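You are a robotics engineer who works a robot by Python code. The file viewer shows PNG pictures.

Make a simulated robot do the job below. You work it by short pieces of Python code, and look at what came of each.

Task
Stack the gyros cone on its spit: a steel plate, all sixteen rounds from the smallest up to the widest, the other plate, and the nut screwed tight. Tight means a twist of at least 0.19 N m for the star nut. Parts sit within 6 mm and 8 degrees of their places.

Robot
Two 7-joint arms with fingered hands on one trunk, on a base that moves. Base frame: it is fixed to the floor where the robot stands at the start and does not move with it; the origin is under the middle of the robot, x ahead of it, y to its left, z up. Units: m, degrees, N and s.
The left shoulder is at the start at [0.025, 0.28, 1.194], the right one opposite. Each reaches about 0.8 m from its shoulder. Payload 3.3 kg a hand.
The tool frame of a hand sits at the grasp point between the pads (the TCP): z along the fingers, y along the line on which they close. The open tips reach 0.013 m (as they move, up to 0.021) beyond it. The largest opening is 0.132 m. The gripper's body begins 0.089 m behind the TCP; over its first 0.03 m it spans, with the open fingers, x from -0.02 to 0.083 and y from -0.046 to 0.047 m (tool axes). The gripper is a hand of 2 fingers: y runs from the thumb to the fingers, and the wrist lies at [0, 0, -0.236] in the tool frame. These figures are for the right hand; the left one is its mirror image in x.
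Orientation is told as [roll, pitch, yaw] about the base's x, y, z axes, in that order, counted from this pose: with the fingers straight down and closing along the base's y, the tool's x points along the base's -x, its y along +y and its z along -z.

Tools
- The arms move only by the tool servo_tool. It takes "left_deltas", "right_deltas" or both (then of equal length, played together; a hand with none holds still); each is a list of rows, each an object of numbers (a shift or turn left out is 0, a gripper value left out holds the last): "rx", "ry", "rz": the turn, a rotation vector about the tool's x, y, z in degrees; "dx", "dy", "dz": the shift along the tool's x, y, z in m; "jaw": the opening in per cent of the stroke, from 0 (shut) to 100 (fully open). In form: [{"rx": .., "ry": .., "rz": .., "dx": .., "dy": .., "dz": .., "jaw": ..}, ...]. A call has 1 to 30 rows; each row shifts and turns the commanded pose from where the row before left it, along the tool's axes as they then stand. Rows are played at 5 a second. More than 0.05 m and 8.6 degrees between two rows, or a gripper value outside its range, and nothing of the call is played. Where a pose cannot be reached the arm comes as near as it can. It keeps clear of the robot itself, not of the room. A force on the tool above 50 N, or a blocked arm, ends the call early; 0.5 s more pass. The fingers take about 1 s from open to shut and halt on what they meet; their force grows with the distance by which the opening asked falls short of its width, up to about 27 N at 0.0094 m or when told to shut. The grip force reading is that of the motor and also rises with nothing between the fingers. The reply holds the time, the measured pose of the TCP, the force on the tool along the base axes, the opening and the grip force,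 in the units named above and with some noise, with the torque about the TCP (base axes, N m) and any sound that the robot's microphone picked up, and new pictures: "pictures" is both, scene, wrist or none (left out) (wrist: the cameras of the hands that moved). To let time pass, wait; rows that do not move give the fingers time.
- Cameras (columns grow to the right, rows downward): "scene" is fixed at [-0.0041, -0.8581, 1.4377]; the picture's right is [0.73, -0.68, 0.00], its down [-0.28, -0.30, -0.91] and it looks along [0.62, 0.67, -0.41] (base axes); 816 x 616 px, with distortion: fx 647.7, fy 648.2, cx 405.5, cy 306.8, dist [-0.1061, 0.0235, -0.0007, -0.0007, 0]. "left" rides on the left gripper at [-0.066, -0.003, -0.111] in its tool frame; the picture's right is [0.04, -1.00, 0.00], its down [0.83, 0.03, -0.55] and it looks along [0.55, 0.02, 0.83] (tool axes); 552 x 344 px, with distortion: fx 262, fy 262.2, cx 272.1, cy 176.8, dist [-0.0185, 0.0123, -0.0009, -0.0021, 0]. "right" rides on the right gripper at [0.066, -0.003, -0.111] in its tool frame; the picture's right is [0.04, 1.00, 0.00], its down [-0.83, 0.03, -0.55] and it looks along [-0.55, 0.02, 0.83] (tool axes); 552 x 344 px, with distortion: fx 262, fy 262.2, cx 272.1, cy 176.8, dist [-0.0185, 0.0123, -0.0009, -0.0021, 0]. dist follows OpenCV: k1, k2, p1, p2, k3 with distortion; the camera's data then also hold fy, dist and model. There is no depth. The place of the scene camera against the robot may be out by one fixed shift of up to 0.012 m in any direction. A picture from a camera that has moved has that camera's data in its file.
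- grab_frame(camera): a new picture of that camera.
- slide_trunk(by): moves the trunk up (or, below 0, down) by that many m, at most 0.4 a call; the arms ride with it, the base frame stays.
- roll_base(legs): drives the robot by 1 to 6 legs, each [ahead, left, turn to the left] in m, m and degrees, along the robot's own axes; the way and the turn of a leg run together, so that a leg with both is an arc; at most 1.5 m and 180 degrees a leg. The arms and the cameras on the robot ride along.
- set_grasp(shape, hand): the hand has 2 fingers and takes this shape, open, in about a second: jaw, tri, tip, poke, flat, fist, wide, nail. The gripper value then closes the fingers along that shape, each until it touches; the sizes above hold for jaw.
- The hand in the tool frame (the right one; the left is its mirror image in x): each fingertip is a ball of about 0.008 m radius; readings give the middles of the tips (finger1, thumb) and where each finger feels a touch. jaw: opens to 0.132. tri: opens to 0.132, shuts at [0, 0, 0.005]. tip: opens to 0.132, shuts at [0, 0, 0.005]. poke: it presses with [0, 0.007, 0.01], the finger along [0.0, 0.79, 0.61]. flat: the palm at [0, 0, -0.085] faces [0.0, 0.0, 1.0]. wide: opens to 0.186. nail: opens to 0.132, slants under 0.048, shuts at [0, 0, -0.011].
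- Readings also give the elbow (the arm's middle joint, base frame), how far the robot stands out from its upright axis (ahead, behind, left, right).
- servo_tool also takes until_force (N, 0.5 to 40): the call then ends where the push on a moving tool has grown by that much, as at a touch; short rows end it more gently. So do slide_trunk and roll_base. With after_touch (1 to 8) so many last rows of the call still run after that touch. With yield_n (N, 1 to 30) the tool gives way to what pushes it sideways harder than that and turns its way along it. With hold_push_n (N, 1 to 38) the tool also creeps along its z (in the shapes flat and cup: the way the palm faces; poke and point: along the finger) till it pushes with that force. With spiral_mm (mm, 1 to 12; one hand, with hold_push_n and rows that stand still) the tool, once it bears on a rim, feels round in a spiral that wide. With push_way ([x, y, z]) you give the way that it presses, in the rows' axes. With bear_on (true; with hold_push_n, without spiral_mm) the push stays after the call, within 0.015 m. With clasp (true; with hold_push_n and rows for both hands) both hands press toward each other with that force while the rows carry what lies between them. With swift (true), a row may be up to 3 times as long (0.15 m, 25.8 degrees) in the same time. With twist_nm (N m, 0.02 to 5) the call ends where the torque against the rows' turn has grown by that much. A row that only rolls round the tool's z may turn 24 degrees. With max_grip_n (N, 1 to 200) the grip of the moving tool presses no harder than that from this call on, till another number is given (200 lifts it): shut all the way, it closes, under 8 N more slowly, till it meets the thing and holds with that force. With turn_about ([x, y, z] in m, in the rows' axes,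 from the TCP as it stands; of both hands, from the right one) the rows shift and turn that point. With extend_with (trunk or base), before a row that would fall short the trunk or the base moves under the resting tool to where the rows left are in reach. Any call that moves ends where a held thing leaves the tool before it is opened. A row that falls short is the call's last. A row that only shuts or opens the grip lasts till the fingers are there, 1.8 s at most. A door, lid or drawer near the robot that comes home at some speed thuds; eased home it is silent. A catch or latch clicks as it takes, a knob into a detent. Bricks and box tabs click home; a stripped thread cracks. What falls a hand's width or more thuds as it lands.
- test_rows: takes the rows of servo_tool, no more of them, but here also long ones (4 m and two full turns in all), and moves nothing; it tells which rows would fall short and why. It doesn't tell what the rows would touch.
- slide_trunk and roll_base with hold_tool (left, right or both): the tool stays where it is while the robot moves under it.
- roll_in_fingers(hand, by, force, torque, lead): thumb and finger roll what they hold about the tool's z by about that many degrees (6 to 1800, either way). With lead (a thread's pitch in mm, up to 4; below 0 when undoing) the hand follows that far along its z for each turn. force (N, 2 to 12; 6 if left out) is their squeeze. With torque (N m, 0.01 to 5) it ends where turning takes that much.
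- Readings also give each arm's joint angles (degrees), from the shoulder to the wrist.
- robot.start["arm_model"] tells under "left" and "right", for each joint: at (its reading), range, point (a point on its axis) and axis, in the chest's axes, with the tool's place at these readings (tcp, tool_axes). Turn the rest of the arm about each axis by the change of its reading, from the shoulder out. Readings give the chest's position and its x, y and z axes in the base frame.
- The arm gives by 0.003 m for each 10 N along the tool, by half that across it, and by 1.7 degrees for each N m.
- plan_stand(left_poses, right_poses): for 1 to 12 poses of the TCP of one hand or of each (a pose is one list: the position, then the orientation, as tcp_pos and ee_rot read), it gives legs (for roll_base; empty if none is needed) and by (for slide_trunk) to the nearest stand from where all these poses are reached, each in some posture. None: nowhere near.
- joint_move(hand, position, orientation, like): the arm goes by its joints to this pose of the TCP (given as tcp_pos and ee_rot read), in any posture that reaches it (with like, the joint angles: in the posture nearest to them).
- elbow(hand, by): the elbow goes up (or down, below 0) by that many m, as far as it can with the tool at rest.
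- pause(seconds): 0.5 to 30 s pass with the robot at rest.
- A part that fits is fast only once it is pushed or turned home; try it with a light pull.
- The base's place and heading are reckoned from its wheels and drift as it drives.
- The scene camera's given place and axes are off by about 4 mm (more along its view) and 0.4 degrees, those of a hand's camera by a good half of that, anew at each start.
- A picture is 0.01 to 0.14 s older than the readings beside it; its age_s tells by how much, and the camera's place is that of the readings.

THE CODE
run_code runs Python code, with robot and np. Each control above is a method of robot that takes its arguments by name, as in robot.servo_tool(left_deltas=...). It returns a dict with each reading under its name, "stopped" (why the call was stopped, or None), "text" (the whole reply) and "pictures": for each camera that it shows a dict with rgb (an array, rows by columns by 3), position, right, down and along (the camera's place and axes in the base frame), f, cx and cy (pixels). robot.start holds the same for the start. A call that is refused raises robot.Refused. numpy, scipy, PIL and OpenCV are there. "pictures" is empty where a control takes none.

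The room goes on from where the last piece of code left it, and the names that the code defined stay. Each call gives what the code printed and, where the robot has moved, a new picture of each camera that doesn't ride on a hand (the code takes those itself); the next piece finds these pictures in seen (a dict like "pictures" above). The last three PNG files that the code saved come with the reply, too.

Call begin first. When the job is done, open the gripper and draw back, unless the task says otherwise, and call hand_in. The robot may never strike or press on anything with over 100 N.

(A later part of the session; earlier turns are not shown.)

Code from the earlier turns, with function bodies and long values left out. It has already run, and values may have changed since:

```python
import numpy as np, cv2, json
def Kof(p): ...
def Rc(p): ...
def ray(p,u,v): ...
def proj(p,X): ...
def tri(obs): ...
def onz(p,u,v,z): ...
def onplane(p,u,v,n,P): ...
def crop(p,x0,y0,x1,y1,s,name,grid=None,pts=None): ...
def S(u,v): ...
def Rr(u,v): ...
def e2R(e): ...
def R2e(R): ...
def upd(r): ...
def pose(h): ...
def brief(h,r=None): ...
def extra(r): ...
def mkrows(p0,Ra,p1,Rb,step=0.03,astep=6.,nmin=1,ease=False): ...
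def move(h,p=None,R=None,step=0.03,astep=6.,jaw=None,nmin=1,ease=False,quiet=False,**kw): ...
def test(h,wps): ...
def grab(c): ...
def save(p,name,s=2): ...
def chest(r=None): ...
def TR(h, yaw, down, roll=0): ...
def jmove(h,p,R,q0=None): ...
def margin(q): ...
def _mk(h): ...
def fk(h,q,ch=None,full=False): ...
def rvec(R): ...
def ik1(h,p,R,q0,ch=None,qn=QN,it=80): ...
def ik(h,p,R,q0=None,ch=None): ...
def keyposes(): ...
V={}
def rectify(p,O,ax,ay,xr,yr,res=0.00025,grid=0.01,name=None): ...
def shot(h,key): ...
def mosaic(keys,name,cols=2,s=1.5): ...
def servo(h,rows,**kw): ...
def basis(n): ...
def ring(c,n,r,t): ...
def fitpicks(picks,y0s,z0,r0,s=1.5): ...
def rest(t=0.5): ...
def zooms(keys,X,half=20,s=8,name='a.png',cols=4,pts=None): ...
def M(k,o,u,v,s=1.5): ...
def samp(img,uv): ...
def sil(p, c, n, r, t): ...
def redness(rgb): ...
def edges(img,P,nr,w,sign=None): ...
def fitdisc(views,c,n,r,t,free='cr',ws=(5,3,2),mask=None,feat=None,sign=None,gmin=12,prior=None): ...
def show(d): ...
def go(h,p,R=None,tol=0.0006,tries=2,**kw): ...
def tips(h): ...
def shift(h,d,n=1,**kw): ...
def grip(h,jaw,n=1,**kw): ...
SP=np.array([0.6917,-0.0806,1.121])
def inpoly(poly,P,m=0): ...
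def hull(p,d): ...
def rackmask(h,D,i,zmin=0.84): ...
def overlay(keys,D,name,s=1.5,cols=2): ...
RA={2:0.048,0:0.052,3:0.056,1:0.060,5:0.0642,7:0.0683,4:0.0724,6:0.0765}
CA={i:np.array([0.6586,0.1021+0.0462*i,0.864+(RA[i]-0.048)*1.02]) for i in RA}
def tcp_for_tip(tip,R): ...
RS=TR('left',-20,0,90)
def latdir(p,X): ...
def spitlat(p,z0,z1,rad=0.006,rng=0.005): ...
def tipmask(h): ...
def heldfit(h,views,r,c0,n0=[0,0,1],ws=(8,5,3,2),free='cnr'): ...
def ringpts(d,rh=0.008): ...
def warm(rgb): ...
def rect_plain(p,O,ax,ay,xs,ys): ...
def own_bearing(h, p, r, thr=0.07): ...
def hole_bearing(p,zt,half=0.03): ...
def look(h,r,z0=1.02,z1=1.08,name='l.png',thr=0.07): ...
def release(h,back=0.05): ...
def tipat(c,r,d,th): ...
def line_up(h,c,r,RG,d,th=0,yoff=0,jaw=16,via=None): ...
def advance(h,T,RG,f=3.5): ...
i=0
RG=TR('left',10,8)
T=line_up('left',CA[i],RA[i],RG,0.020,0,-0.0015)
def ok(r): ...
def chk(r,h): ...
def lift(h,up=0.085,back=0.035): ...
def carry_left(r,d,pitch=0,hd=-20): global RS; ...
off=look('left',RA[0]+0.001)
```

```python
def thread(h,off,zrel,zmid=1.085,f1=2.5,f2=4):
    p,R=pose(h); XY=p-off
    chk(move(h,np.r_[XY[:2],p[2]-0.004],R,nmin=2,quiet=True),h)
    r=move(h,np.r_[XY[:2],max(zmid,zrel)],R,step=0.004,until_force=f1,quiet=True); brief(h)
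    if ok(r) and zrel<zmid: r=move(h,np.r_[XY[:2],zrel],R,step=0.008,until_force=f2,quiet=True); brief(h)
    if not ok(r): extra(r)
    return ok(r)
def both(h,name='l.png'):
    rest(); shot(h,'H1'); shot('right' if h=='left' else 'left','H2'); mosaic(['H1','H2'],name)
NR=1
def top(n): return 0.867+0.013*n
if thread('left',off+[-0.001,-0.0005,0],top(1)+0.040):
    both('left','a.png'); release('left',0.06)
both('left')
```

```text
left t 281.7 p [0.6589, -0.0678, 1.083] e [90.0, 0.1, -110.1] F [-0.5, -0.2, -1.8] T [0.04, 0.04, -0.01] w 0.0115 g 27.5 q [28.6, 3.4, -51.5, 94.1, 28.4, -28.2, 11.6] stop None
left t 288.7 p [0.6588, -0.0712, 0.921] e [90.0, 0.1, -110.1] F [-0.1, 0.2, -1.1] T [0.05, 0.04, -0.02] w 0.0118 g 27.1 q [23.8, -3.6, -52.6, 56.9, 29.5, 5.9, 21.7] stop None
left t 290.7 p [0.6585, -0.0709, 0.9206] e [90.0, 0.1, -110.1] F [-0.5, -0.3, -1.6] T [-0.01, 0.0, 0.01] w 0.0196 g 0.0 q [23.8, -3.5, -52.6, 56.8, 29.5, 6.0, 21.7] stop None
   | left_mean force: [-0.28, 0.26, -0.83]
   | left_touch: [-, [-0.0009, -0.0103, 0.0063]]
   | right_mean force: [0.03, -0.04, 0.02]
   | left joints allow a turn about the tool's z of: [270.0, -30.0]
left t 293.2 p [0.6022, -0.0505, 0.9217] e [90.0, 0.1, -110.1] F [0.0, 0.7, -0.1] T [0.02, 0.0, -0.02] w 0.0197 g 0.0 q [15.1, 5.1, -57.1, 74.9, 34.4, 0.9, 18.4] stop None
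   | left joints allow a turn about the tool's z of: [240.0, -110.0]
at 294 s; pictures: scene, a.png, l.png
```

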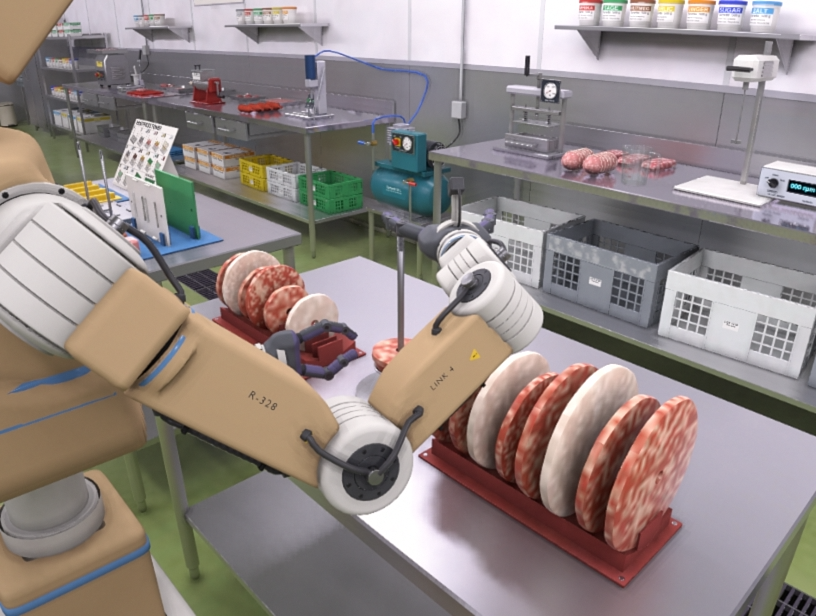

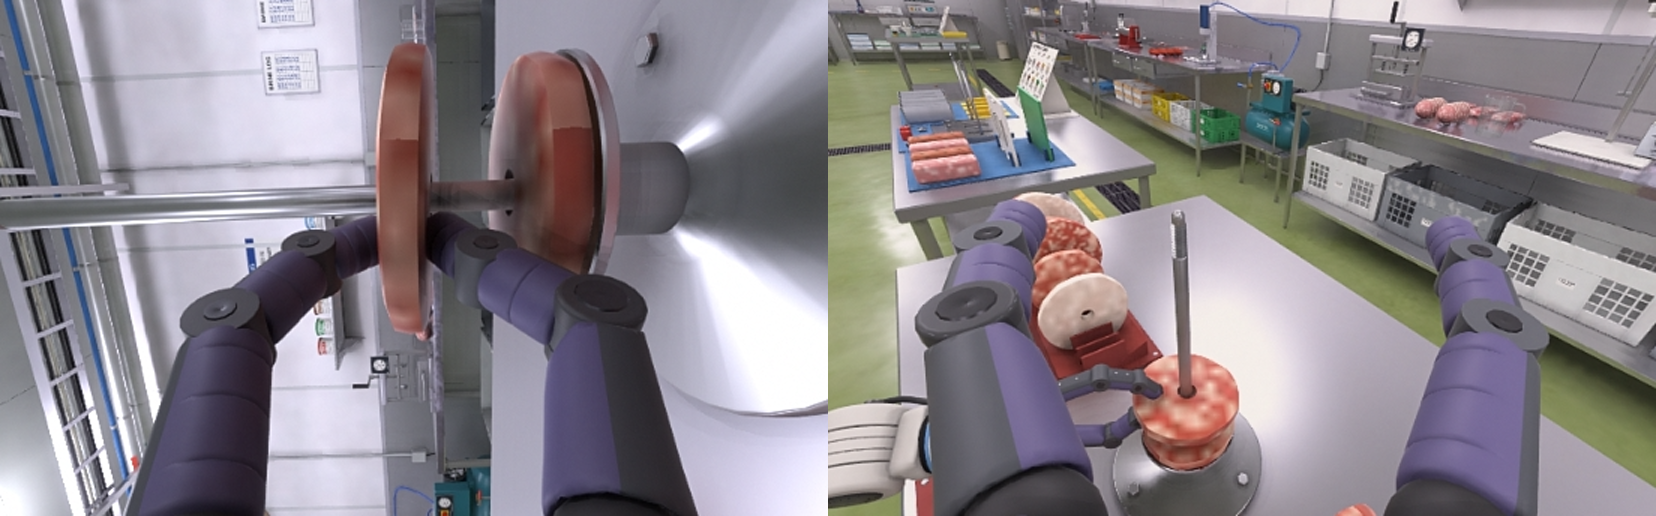

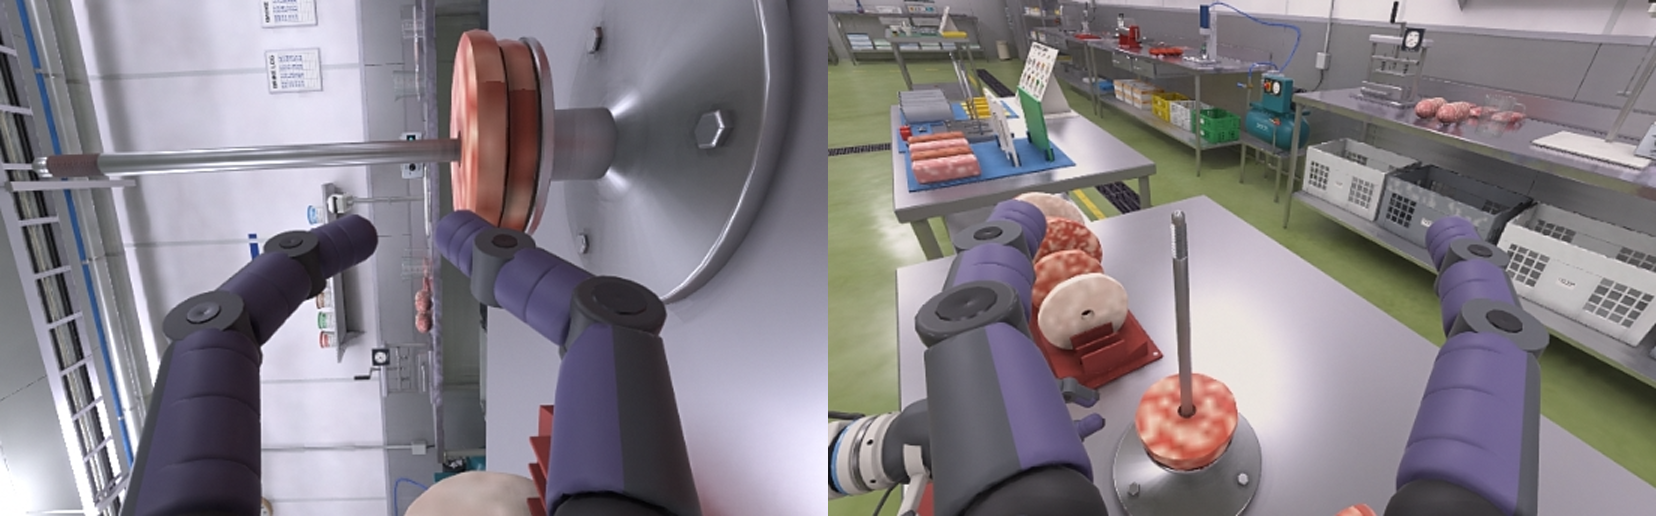

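```python
def back_left():
    p,R=pose('left')
    chk(move('left',[0.57,0.0,max(p[2]+0.03,0.98)],TR('left',-15,0,90),quiet=True),'left')
    chk(move('left',[0.55,0.12,0.97],TR('left',0,5,0),astep=7.5,quiet=True),'left')
back_left()
i=3; RG=TR('left',12,8); T=line_up('left',CA[i],RA[i],RG,0.018,0,-0.001)
overlay(['G'],[dict(c=CA[j],n=[0,1,0],r=RA[j],t=0.013) for j in (1,3,4)],'a.png',1.5)
r=advance('left',T,RG)
shot('left','G1'); save(V['G1'],'l.png',1.5)
```

```text
left t 301.8 p [0.5843, 0.2387, 0.8765] e [0.2, -82.0, 12.0] F [-0.3, -0.5, 0.6] T [-0.03, 0.0, 0.03] w 0.022 g 0.1 q [-3.3, 12.4, -25.5, 88.7, 36.3, -5.4, 103.9] stop None
left t 305.0 p [0.6171, 0.2385, 0.8748] e [0.8, -81.9, 11.0] F [-1.1, -0.9, -0.1] T [0.0, 0.0, 0.02] w 0.022 g 0.1 q [2.6, 10.9, -24.5, 81.2, 33.4, -4.5, 105.4] stop None
   [[0.0001, 0.0481, -0.022], None] left to go [-0.0009  0.0003 -0.002 ]
at 305 s; pictures: scene, a.png, l.png
```

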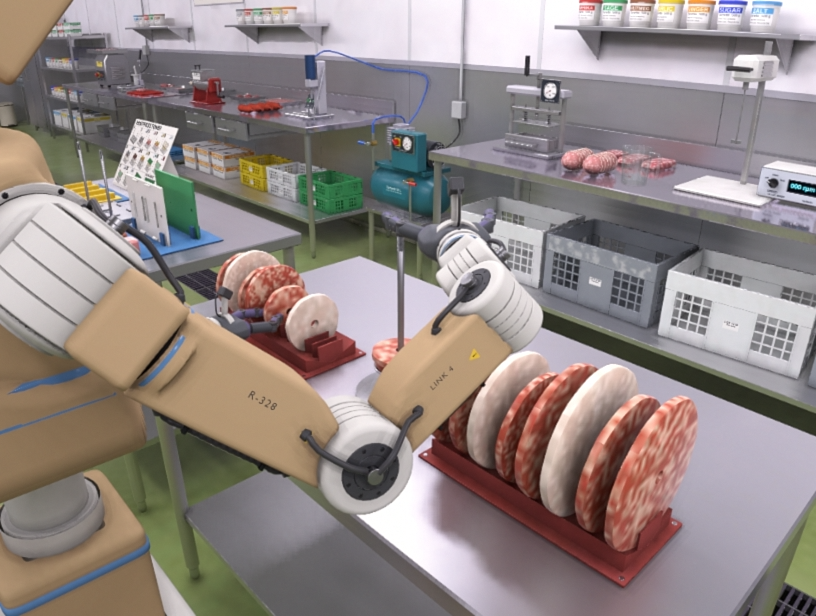

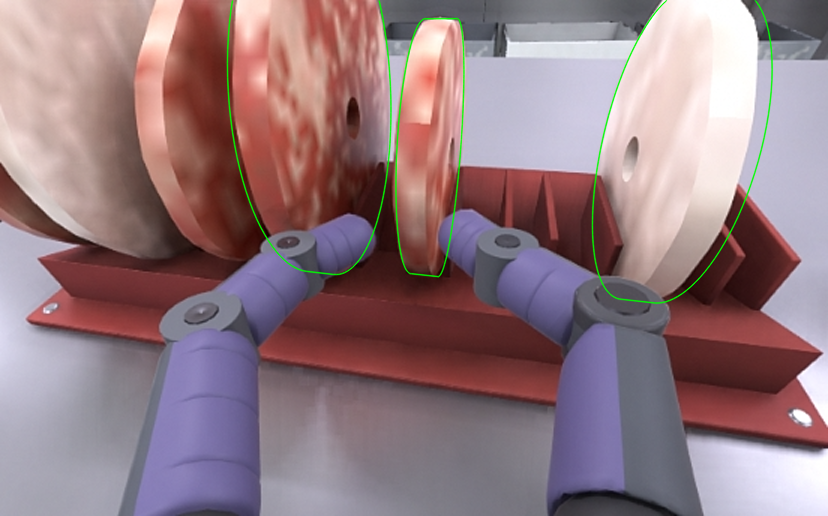

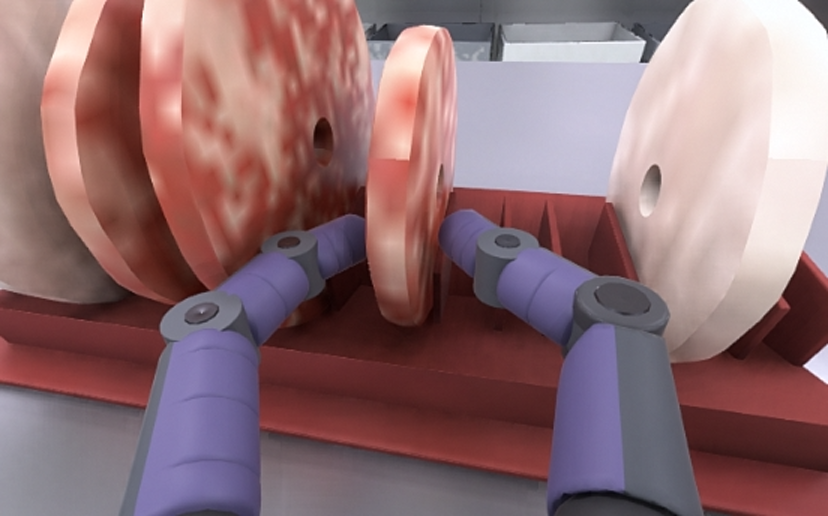

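```python
grip('left',0,4,max_grip_n=27)
lift('left',back=0.04)
carry_left(RA[3],0.018,pitch=7)
off=look('left',RA[3]+0.002)
```

```text
left t 306.5 p [0.6176, 0.2386, 0.8747] e [0.4, -81.9, 11.1] F [1.4, 0.3, 0.1] T [0.01, 0.0, -0.01] w 0.0123 g 26.9 q [2.6, 11.0, -24.4, 81.2, 33.2, -4.5, 105.5] stop None
   | left_mean force: [0.38, -0.2, -0.06]
   | left_touch: [[0.0002, 0.0069, 0.003], [-0.0001, -0.0064, 0.0033]]
   | right_mean force: [-0.06, 0.11, 0.13]
   | left joints allow a turn about the tool's z of: [340.0, -90.0]
left t 307.9 p [0.6095, 0.2382, 0.8936] e [0.3, -81.9, 11.3] F [-0.3, -0.1, -1.2] T [0.0, 0.05, -0.03] w 0.0123 g 27.2 q [0.6, 12.2, -24.2, 88.4, 33.7, -9.0, 103.1] stop None
  weight [0.1, 0.08, -1.24] [0.02, 0.05, 0.0] [[0.0004, 0.0067, 0.0035], [-0.0005, -0.0061, 0.004]]
left t 319.4 p [0.653, -0.0673, 1.1465] e [97.1, -0.2, -109.6] F [0.4, 0.1, -1.6] T [0.01, 0.06, -0.01] w 0.0123 g 26.9 q [29.2, 1.4, -49.5, 99.0, 29.9, -26.9, 6.9] stop None
   | left_touch: [[-0.0008, 0.0073, 0.0029], [0.0003, -0.0071, 0.0042]]
   | left joints allow a turn about the tool's z of: [250.0, -50.0]
own: spit -3.1 round -2.1 [-2.6 -1.6] [True, True] r 57.5 | obs: spit 0.3 hole 0.6 z 1.1520 sc 0.60 | off mm [0.2 1.1]
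at 320 s; pictures: scene, l.png
```

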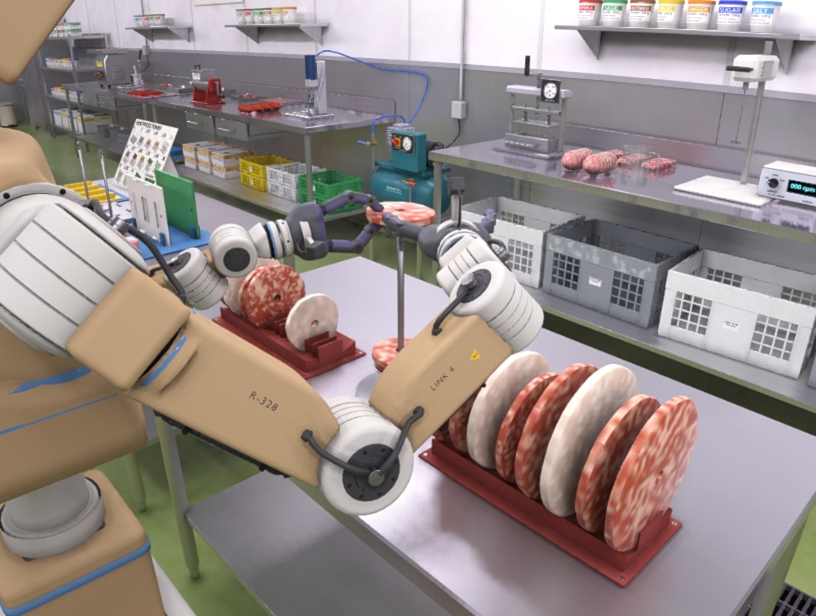

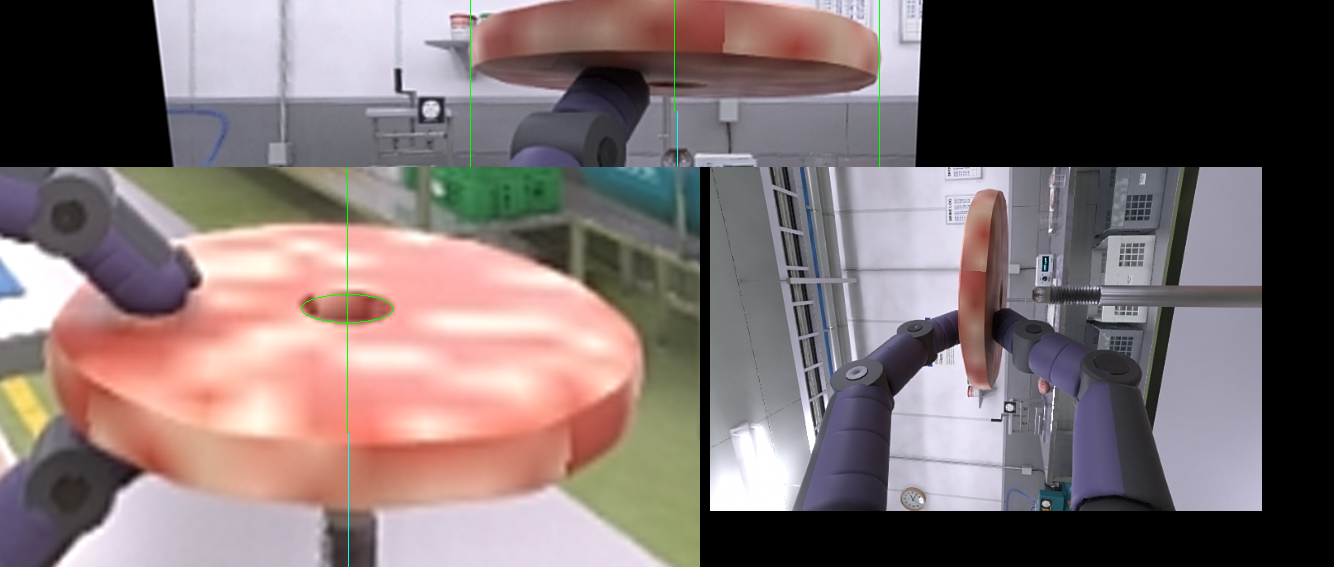

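```python
def release(h,back=0.06,slow=0.024,jaw=15):
    r=servo(h,[dict(jaw=jaw),dict(),dict()]); print('  rel',r.get(h+'_touch'),r[h+'_ft_force'])
    R=pose(h)[1]; a=-R[:,2]*[1,1,0]; a/=np.linalg.norm(a); v=R.T@a; n=int(np.ceil(slow/0.003))
    rows=[dict(dx=v[0]*s,dy=v[1]*s,dz=v[2]*s) for s in [0.003]*n+[(back-0.003*n)/4]*4]
    r=servo(h,[{k:float(x) for k,x in q.items()} for q in rows]); brief(h); extra(r)
if thread('left',off*[1,0.3,0],top(2)+0.042):
    release('left',0.06)
    both('left')
    back_left()
    i=1; RG=TR('left',0,10); T=line_up('left',CA[i],RA[i],RG,0.026,10,0.001,jaw=24)
    overlay(['G'],[dict(c=CA[j],n=[0,1,0],r=RA[j],t=0.013) for j in (1,4)],'a.png',1.5)
```

```text
left t 324.6 p [0.6521, -0.068, 1.0851] e [96.9, 0.1, -109.7] F [0.0, 0.0, -1.3] T [0.03, 0.0, -0.02] w 0.0123 g 26.8 q [25.6, 2.6, -51.8, 90.8, 30.6, -16.2, 10.7] stop None
left t 330.9 p [0.653, -0.0685, 0.9355] e [96.9, 0.0, -109.7] F [-0.1, 0.4, -1.0] T [0.01, 0.03, 0.0] w 0.0123 g 27.2 q [22.5, -6.0, -49.3, 52.8, 30.7, 16.9, 20.3] stop None
  rel [[0.0001, 0.0089, 0.0011], [-0.0006, -0.0097, 0.0064]] [-1.8, 0.2, -0.8]
left t 335.9 p [0.5981, -0.0475, 0.9359] e [96.9, 0.1, -109.7] F [-0.5, -0.1, 0.0] T [-0.01, -0.01, 0.0] w 0.0196 g 0.1 q [13.6, 3.2, -55.1, 71.8, 35.7, 10.9, 17.8] stop None
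   | left joints allow a turn about the tool's z of: [240.0, -110.0]
left t 344.8 p [0.582, 0.1492, 0.8911] e [-0.5, -80.0, 0.1] F [-0.2, -0.3, -0.4] T [-0.02, -0.01, 0.03] w 0.0316 g 0.1 q [-4.3, 11.7, -28.7, 95.5, 27.6, -9.5, 99.2] stop None
at 345 s; pictures: scene, l.png, a.png
```

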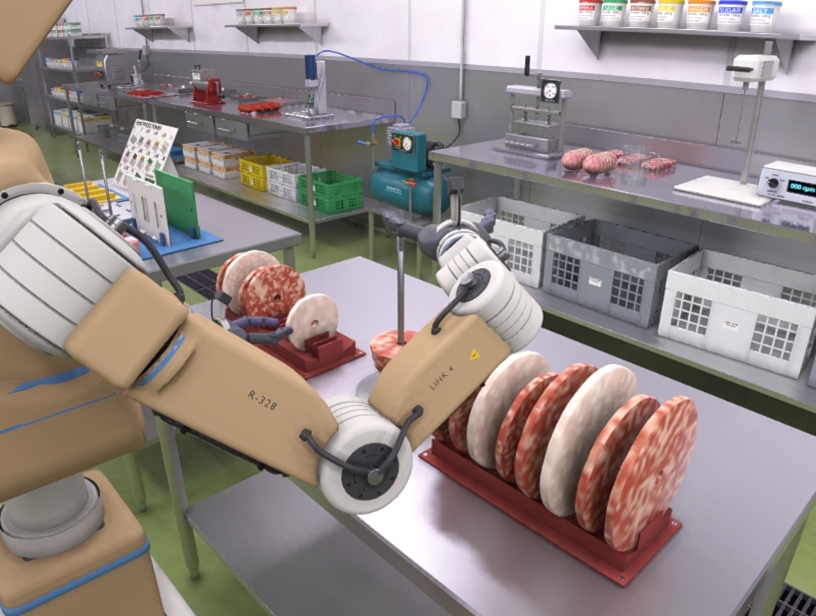

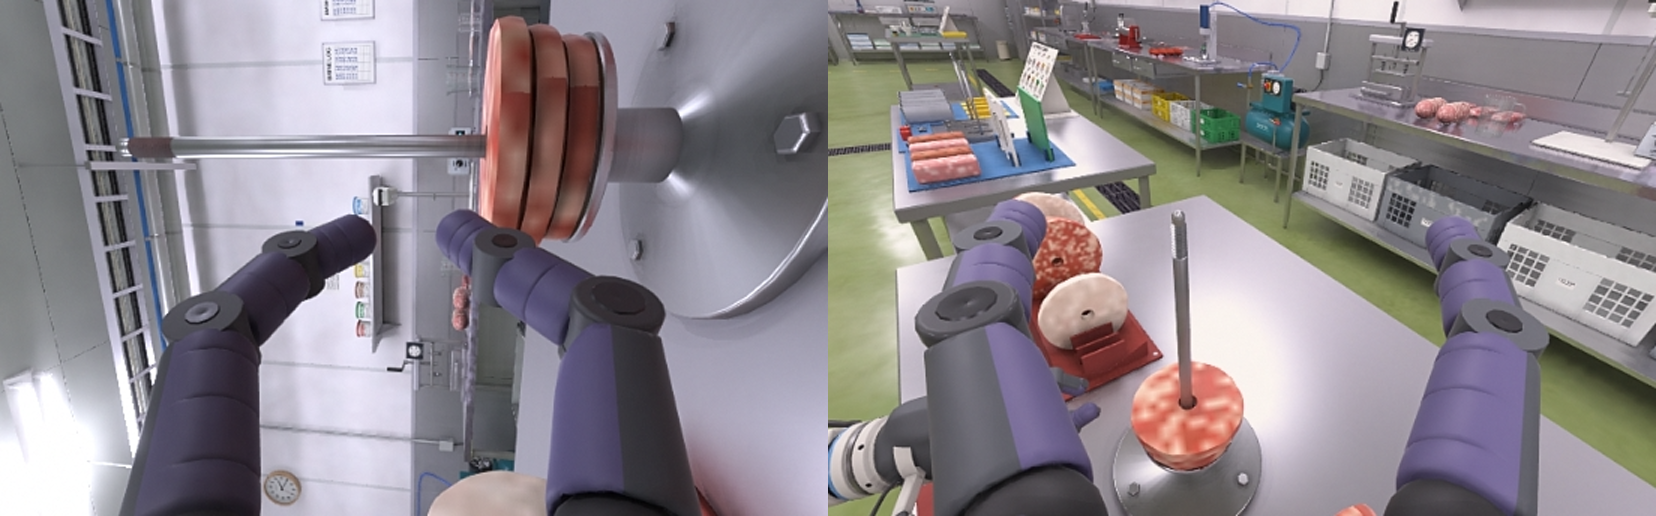

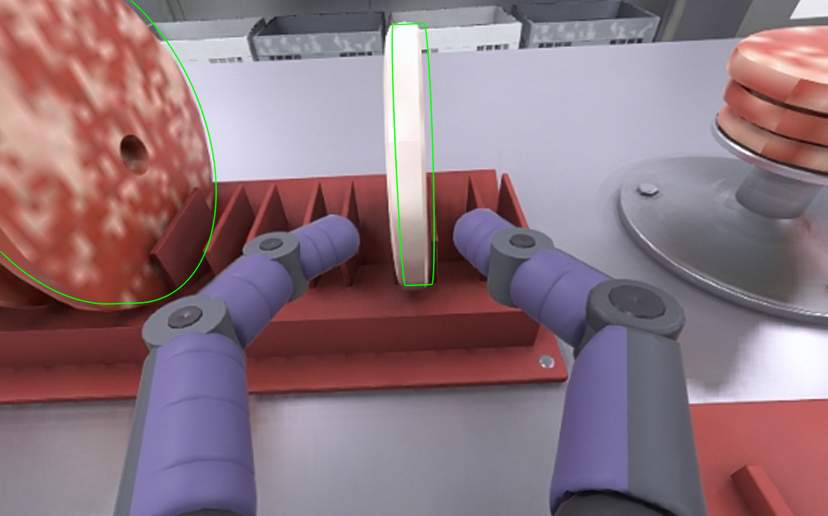

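```python
T=T+[0,0.001,0]
r=advance('left',T,RG)
grip('left',0,4,max_grip_n=27)
lift('left',back=0.04)
carry_left(RA[1],0.026,pitch=0)
off=look('left',RA[1]+0.002,thr=0.05)
```

```text
left t 348.6 p [0.6206, 0.1521, 0.8831] e [0.1, -80.0, 0.2] F [-0.8, -0.3, 0.1] T [-0.03, -0.01, 0.0] w 0.0316 g 0.1 q [2.5, 9.3, -27.2, 86.2, 25.1, -8.1, 101.1] stop None
   None left to go [ 0.0001 -0.0018 -0.0002]
left t 350.3 p [0.6205, 0.152, 0.8825] e [0.1, -79.9, 0.1] F [1.3, -1.1, -0.4] T [-0.01, -0.02, 0.03] w 0.0107 g 27.5 q [2.6, 9.2, -27.3, 86.0, 25.1, -7.9, 101.2] stop None
   | left_mean force: [0.22, -0.18, 0.05]
   | left_touch: [[0.0, 0.0046, 0.0044], [0.0004, -0.0088, 0.0032]]
   | right_mean force: [-0.01, -0.1, 0.1]
   | left joints allow a turn about the tool's z of: [340.0, -90.0]
left t 351.7 p [0.6139, 0.1513, 0.9025] e [0.2, -79.8, 0.0] F [0.5, 0.6, -0.9] T [0.0, 0.06, 0.0] w 0.0108 g 26.6 q [1.5, 11.1, -28.6, 92.3, 26.8, -12.8, 100.3] stop None
  weight [0.02, 0.13, -1.67] [-0.01, 0.06, 0.01] [[0.0008, 0.0045, 0.0039], [0.0005, -0.0097, 0.0042]]
left t 363.2 p [0.6545, -0.0695, 1.1472] e [90.0, -0.1, -110.0] F [0.6, 0.2, -1.9] T [0.03, 0.04, 0.01] w 0.0108 g 27.3 q [32.5, 1.8, -49.3, 102.1, 28.9, -39.6, 7.4] stop None
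   | left_touch: [[0.0003, 0.0047, 0.0041], [0.0004, -0.0089, 0.0039]]
   | left joints allow a turn about the tool's z of: [330.0, -40.0]
own: spit -3.3 round 0.7 [0.2 1.1] [True, True] r 61.6 | obs: spit 0.4 hole 1.8 z 1.1507 sc 0.30 | off mm [0.5 4. ]
at 364 s; pictures: scene, l.png
```

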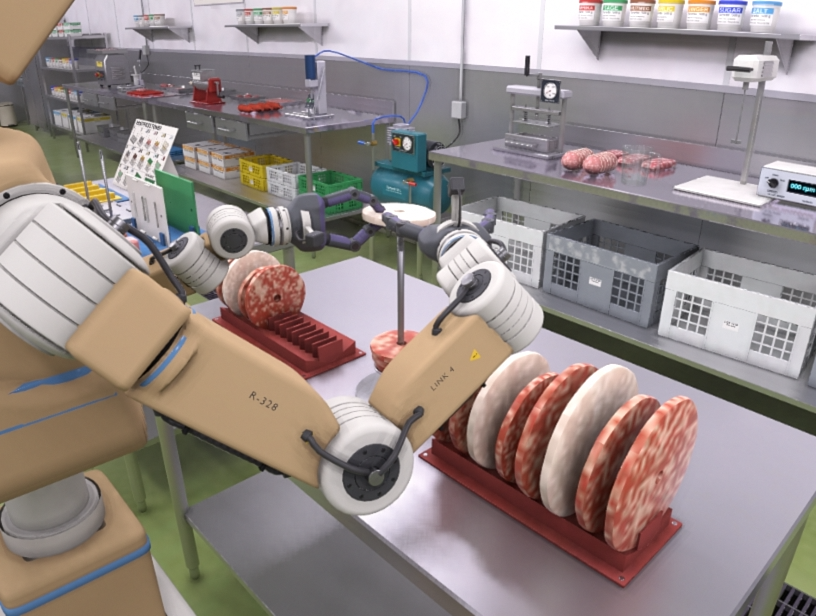

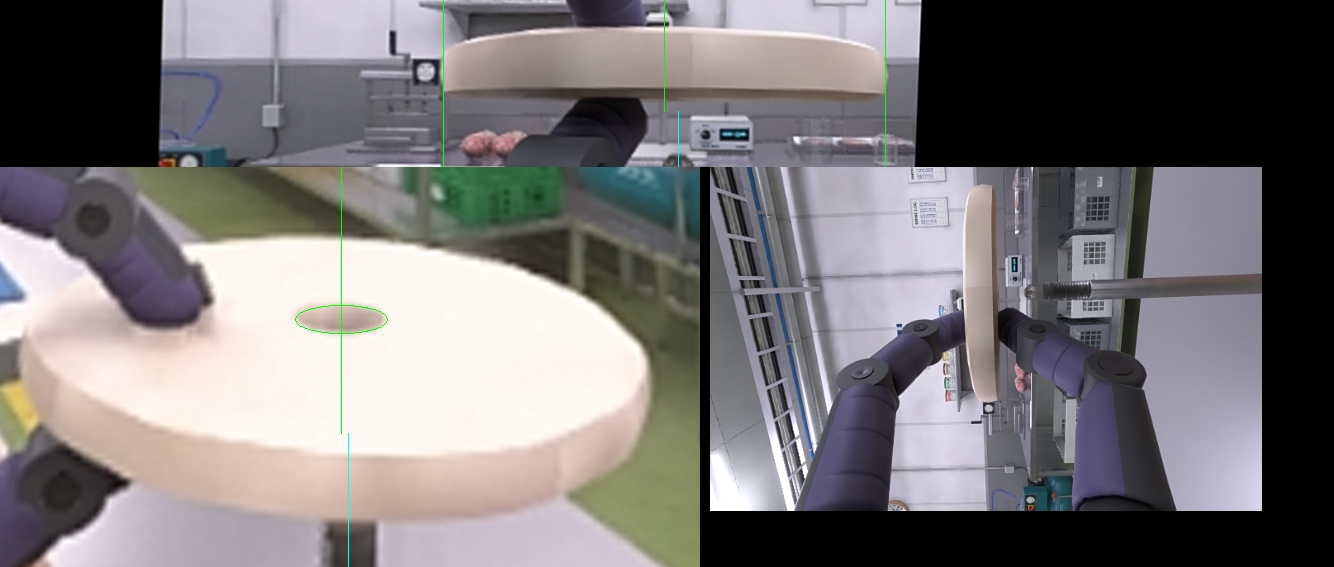

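```python
if thread('left',off,top(3)+0.046):
    release('left',0.07,0.03)
    both('left')
    back_left()
    i=5; RG=TR('left',0,3); T=line_up('left',CA[i],RA[i],RG,0.010,-12,-0.001,jaw=14.5)
    overlay(['G'],[dict(c=CA[j],n=[0,1,0],r=RA[j],t=0.013) for j in (4,5,6)],'a.png',2)
```

```text
left t 367.9 p [0.653, -0.0735, 1.0838] e [90.0, -0.1, -110.0] F [-0.4, 0.1, -2.5] T [0.04, 0.06, -0.01] w 0.0108 g 27.6 q [27.4, 2.3, -51.3, 94.6, 29.2, -28.0, 9.7] stop None
left t 373.6 p [0.654, -0.0719, 0.9511] e [89.8, -0.1, -109.9] F [0.4, -0.2, -1.7] T [0.01, 0.06, -0.01] w 0.0108 g 26.6 q [22.3, -1.3, -51.7, 68.0, 28.5, -1.5, 17.6] stop None
  rel [None, [-0.001, -0.0122, 0.0057]] [-1.0, 0.0, -0.8]
left t 378.3 p [0.5896, -0.0489, 0.9523] e [89.8, -0.1, -110.0] F [-0.2, 0.2, 0.5] T [-0.01, 0.02, -0.03] w 0.0192 g 0.1 q [12.5, 7.5, -56.3, 87.0, 34.4, -5.9, 13.1] stop None
   | left joints allow a turn about the tool's z of: [230.0, -130.0]
left t 389.5 p [0.5762, 0.3332, 0.8693] e [-3.0, -87.1, 2.7] F [0.0, 0.2, 0.1] T [-0.01, -0.01, -0.02] w 0.0194 g 0.1 q [-5.7, 29.9, -17.6, 78.0, 19.8, 14.5, 124.1] stop None
at 390 s; pictures: scene, l.png, a.png
```

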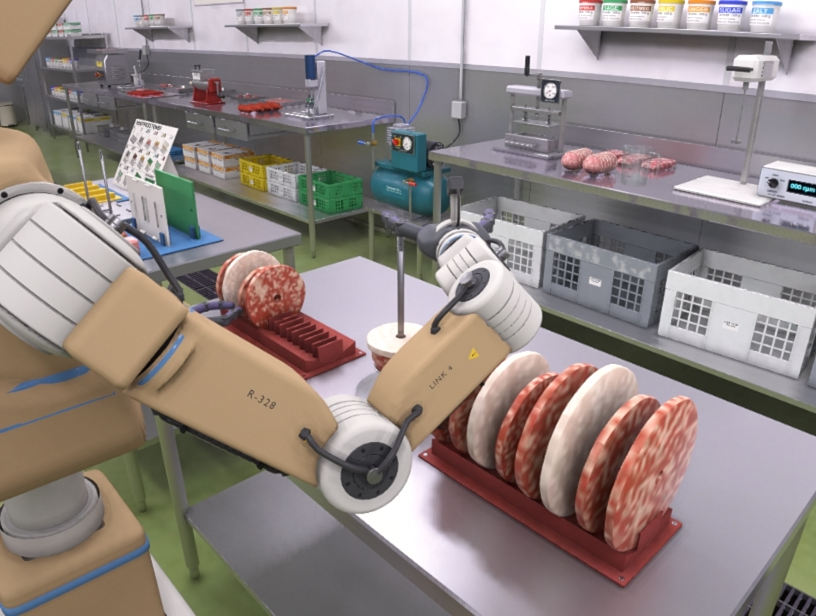

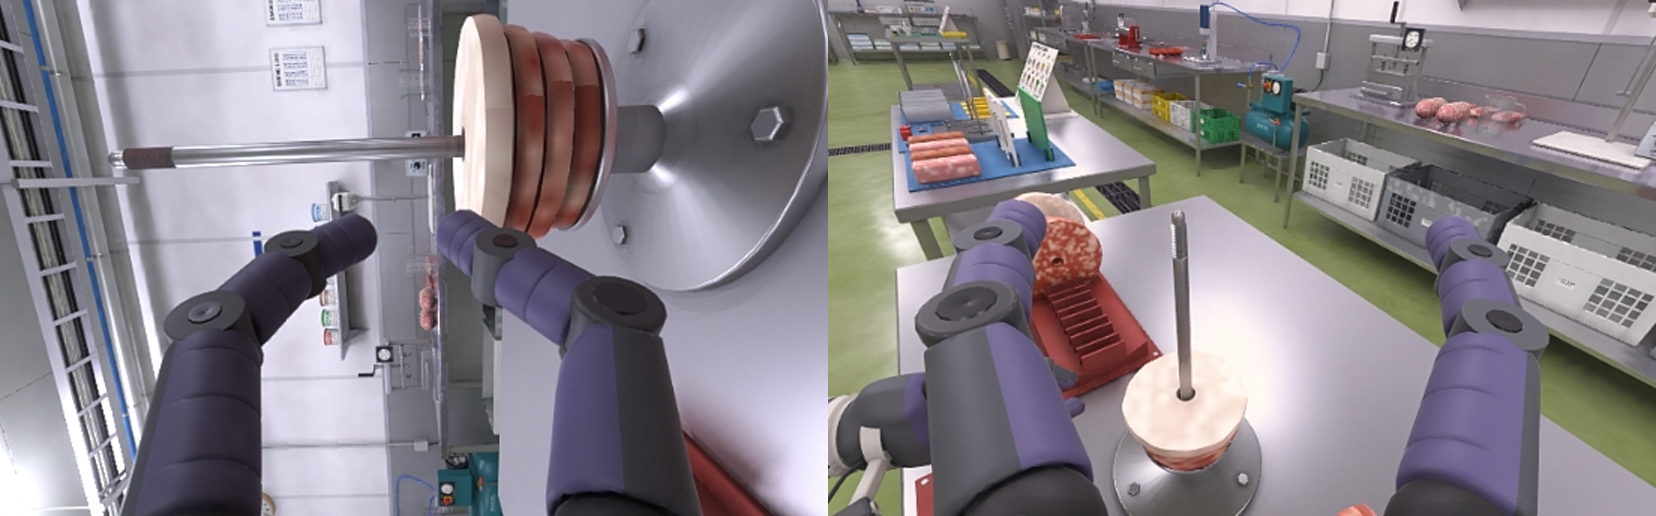

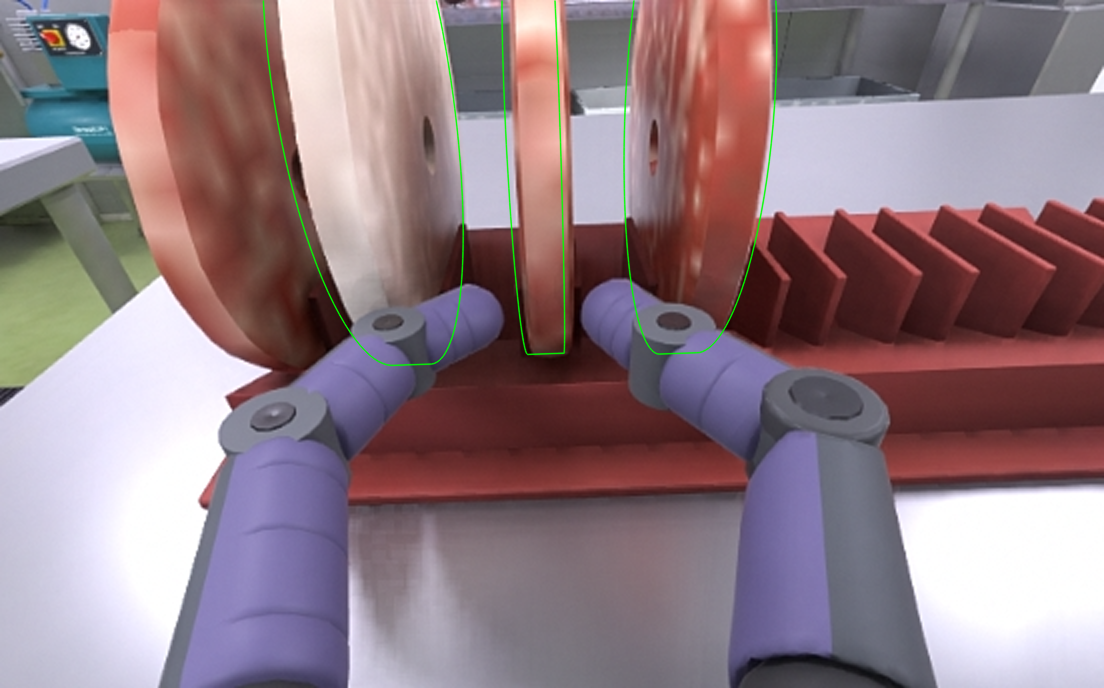

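```python
RG=TR('left',3,3); T=tcp_for_tip(tipat(CA[5],RA[5],0.012,-12)+[0,-0.002,0],RG)
move('left',T-[0.022,0,0],RG,nmin=2,quiet=True)
r=advance('left',T,RG,f=4)
shot('left','G1'); save(V['G1'],'l.png',2)
```

```text
STOPPED stopped in row 8 (left hand): the force on the tool changed by as much as was asked; the commanded pose now lies on the row's line, as far along as the tool got
left t 393.1 p [0.5996, 0.3309, 0.8683] e [7.7, -87.0, -4.4] F [0.2, -1.7, -0.9] T [-0.02, -0.02, 0.04] w 0.0174 g 0.0 q [-1.1, 26.0, -17.8, 74.4, 20.6, 12.2, 121.1] stop stopped in row 8 (left hand): the force on the tool changed by as much as was asked; the commanded pose now lies on the row's line, as far along as the tool got
   [[-0.0009, 0.0436, -0.015], [-0.0021, -0.0401, -0.0148]] left to go [ 0.0035 -0.      0.0016]
at 393 s; pictures: scene, l.png
```

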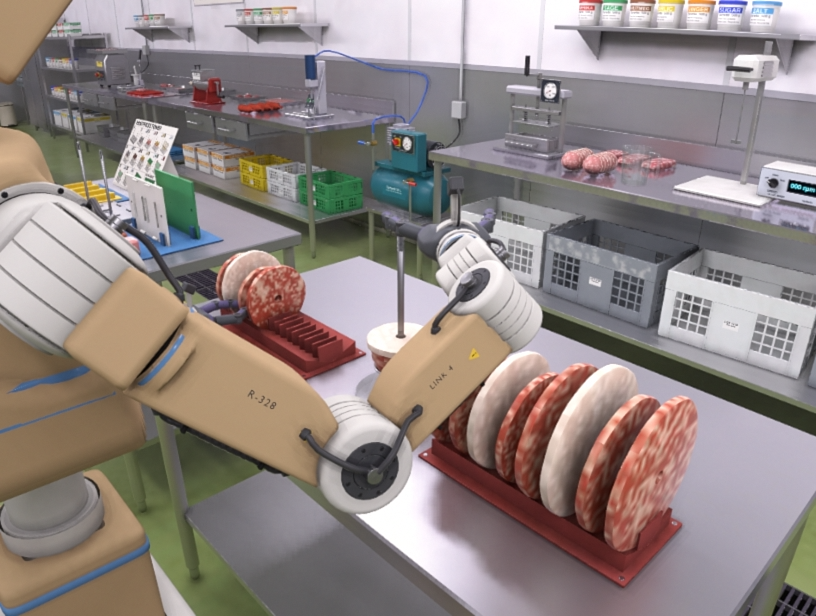

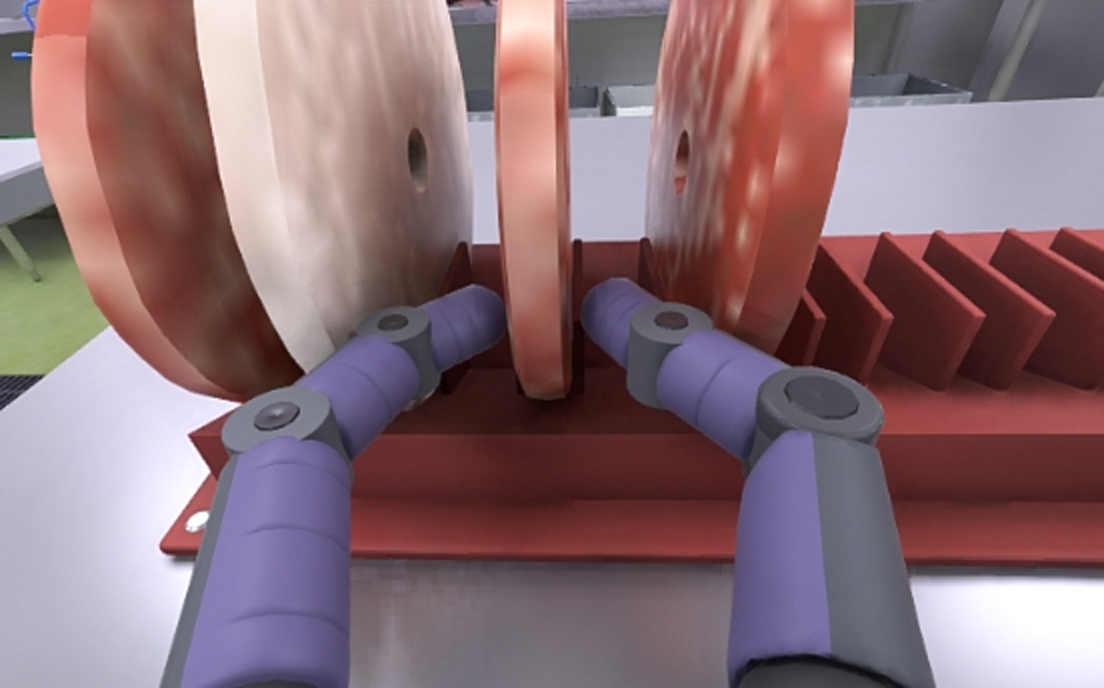

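```python
grip('left',0,3,max_grip_n=10)
grip('left',12,3)
r=shift('left',[0.006,0,0],6,until_force=4); brief('left'); extra(r)
grip('left',0,4,max_grip_n=27); shot('left','G1')
r=shift('left',[-0.008,0,0.02],5,until_force=8); r=rest(1); brief('left'); extra(r); shot('left','G2')
r=rest(2); shot('left','G3')
mosaic(['G1','G2','G3'],'l.png',3,1)
```

```text
left t 394.4 p [0.6004, 0.3311, 0.8684] e [8.1, -87.0, -4.8] F [0.5, 0.8, 0.1] T [-0.02, 0.02, 0.02] w 0.0099 g 9.9 q [-1.0, 26.1, -17.8, 74.4, 20.5, 12.2, 121.1] stop None
   | left_mean force: [0.17, -0.64, -0.09]
   | left_touch: [[0.0003, 0.0073, 0.0048], [-0.0009, -0.0062, 0.0047]]
   | right_mean force: [0.05, -0.04, -0.11]
   | left joints allow a turn about the tool's z of: [350.0, -160.0]
left t 395.6 p [0.6004, 0.3324, 0.8679] e [8.1, -87.0, -4.8] F [-0.6, -1.3, 0.0] T [-0.03, 0.01, 0.0] w 0.0155 g 0.1 q [-1.1, 26.0, -17.8, 74.5, 20.6, 12.2, 121.1] stop None
   | left_mean force: [0.59, -0.22, 0.19]
   | left_touch: [[-0.0004, 0.0414, -0.014], -]
   | right_mean force: [-0.28, 0.07, -0.18]
   | left joints allow a turn about the tool's z of: [350.0, -160.0]
STOPPED stopped in row 5 (left hand): the force on the tool changed by as much as was asked; the commanded pose now lies on the row's line, as far along as the tool got
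left t 397.1 p [0.6017, 0.3297, 0.8691] e [7.8, -87.1, -4.5] F [-0.6, -1.4, -0.5] T [-0.01, -0.04, 0.05] w 0.015 g 0.1 q [-0.6, 25.8, -17.8, 74.1, 20.4, 12.1, 121.0] stop stopped in row 5 (left hand): the force on the tool changed by as much as was asked; the commanded pose now lies on the row's line, as far along as the tool got
   | left_touch: [[-0.0004, 0.0439, -0.017], [-0.0022, -0.0401, -0.0194]]
   | left joints allow a turn about the tool's z of: [350.0, -160.0]
   | stopped in row 5 (left hand): the force on the tool changed by as much as was asked; the commanded pose now lies on the row's line, as far along as the tool got
left t 398.5 p [0.6035, 0.3314, 0.8682] e [7.7, -87.0, -4.3] F [0.9, 0.3, -0.6] T [-0.02, 0.0, 0.03] w 0.0108 g 26.5 q [-0.5, 25.9, -17.7, 74.1, 20.3, 12.1, 121.0] stop None
   | left_mean force: [0.0, -1.12, -0.24]
   | left_touch: [[-0.0005, 0.0079, 0.0041], [0.0006, -0.0046, 0.0043]]
   | right_mean force: [-0.11, 0.11, 0.17]
   | left joints allow a turn about the tool's z of: [350.0, -160.0]
left t 401.1 p [0.5945, 0.331, 0.8894] e [7.9, -87.1, -4.7] F [0.0, -0.4, -2.3] T [-0.01, 0.11, 0.0] w 0.0108 g 26.9 q [-3.9, 27.9, -16.6, 81.6, 20.6, 8.1, 120.7] stop None
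   | left_mean force: [0.11, 0.14, -2.09]
   | left_touch: [[0.0004, 0.008, 0.0044], [-0.0005, -0.0046, 0.004]]
   | right_mean force: [0.03, -0.03, -0.13]
at 403 s; pictures: scene, l.png
```

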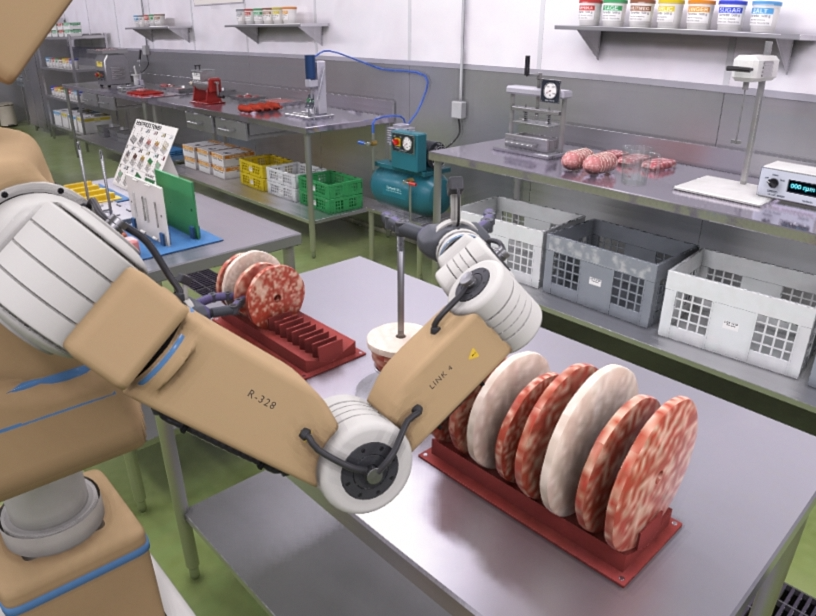

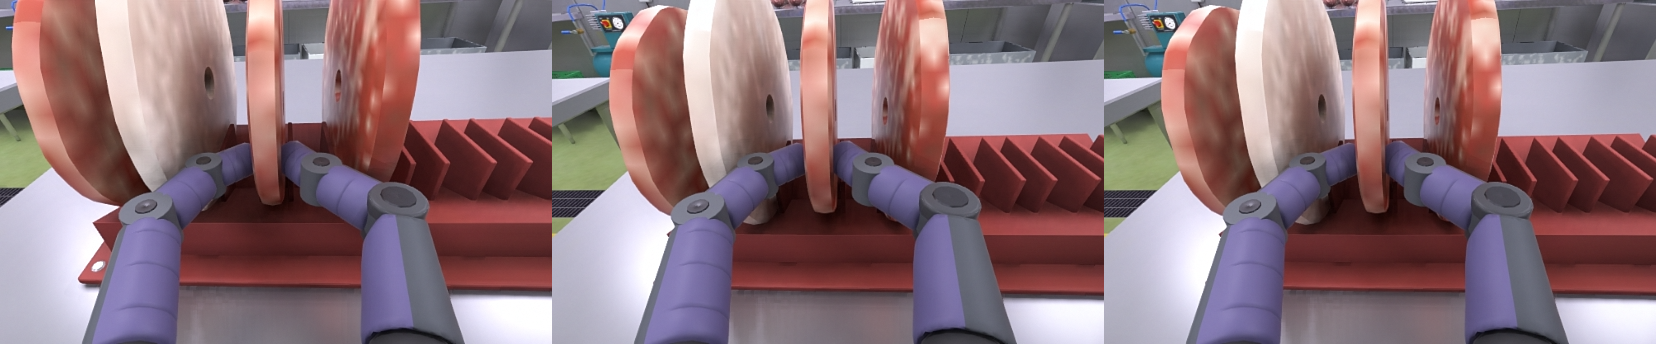

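```python
chk(shift('left',[-0.03,0,0.075],7),'left')
r=rest(0.8); print(r['left_mean force'],r['left_ft_torque'])
carry_left(RA[5],0.012,pitch=3)
off=look('left',RA[5]+0.002)
```

```text
[-0.18, -0.02, -1.73] [0.0, 0.09, -0.04]
left t 416.1 p [0.6344, -0.0626, 1.1475] e [93.3, 0.3, -110.2] F [-0.6, 0.5, -2.5] T [-0.03, 0.11, 0.0] w 0.0108 g 27.0 q [27.2, 2.1, -48.4, 106.2, 29.7, -35.0, 3.1] stop None
   | left_touch: [[0.0008, 0.0085, 0.0047], [0.0007, -0.0052, 0.0041]]
   | left joints allow a turn about the tool's z of: [250.0, -50.0]
own: spit -3.5 round 16.8 [15.4 18.2] [True, True] r 64.9 | obs: spit 0.4 hole 9.0 z 1.1606 sc 0.76 | off mm [ 0.8 20.4]
at 417 s; pictures: scene, l.png
```

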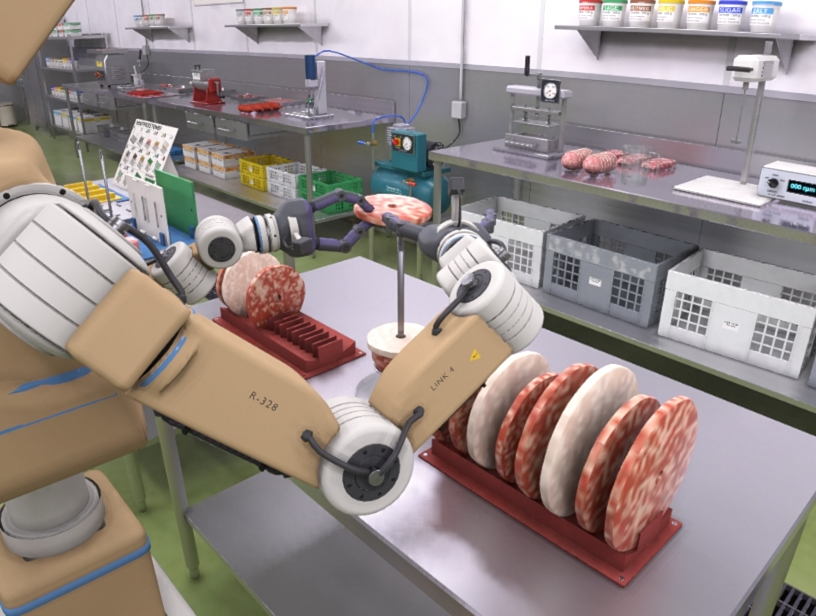

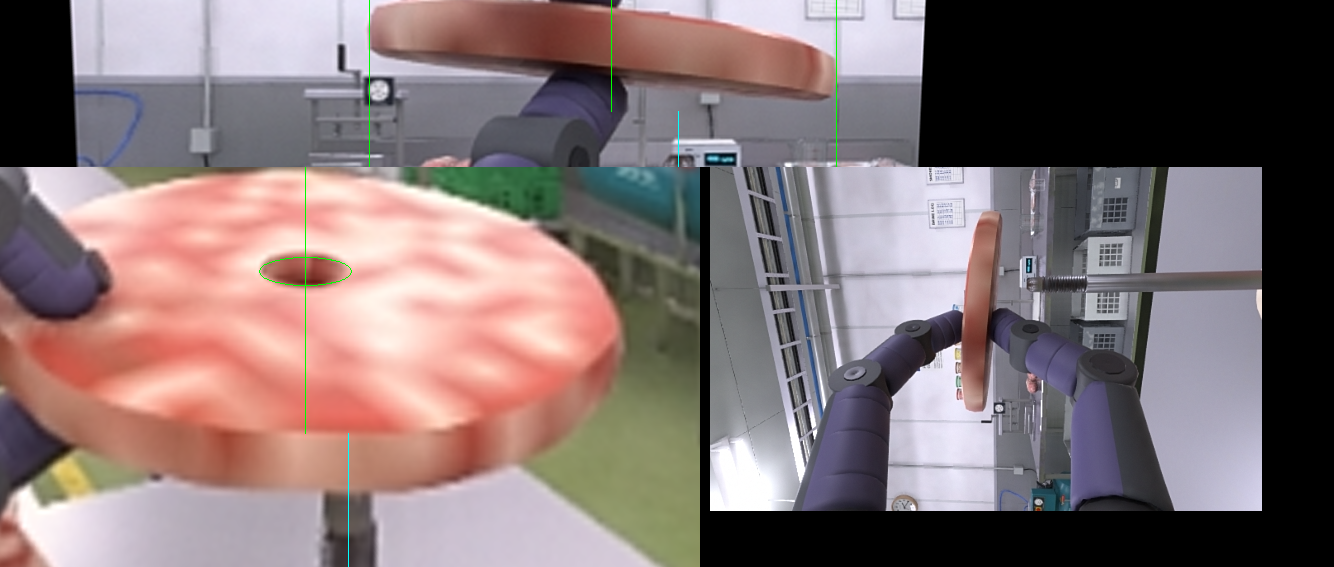

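```python
shift('left',-off-[0,0,0.003],5); off=look('left',RA[5]+0.002)
```

```text
own: spit -3.0 round -2.8 [-3.  -2.7] [True, True] r 66.1 | obs: spit 0.4 hole 1.2 z 1.1514 sc 0.77 | off mm [-0.9  0. ]
at 419 s; pictures: scene, l.png
```

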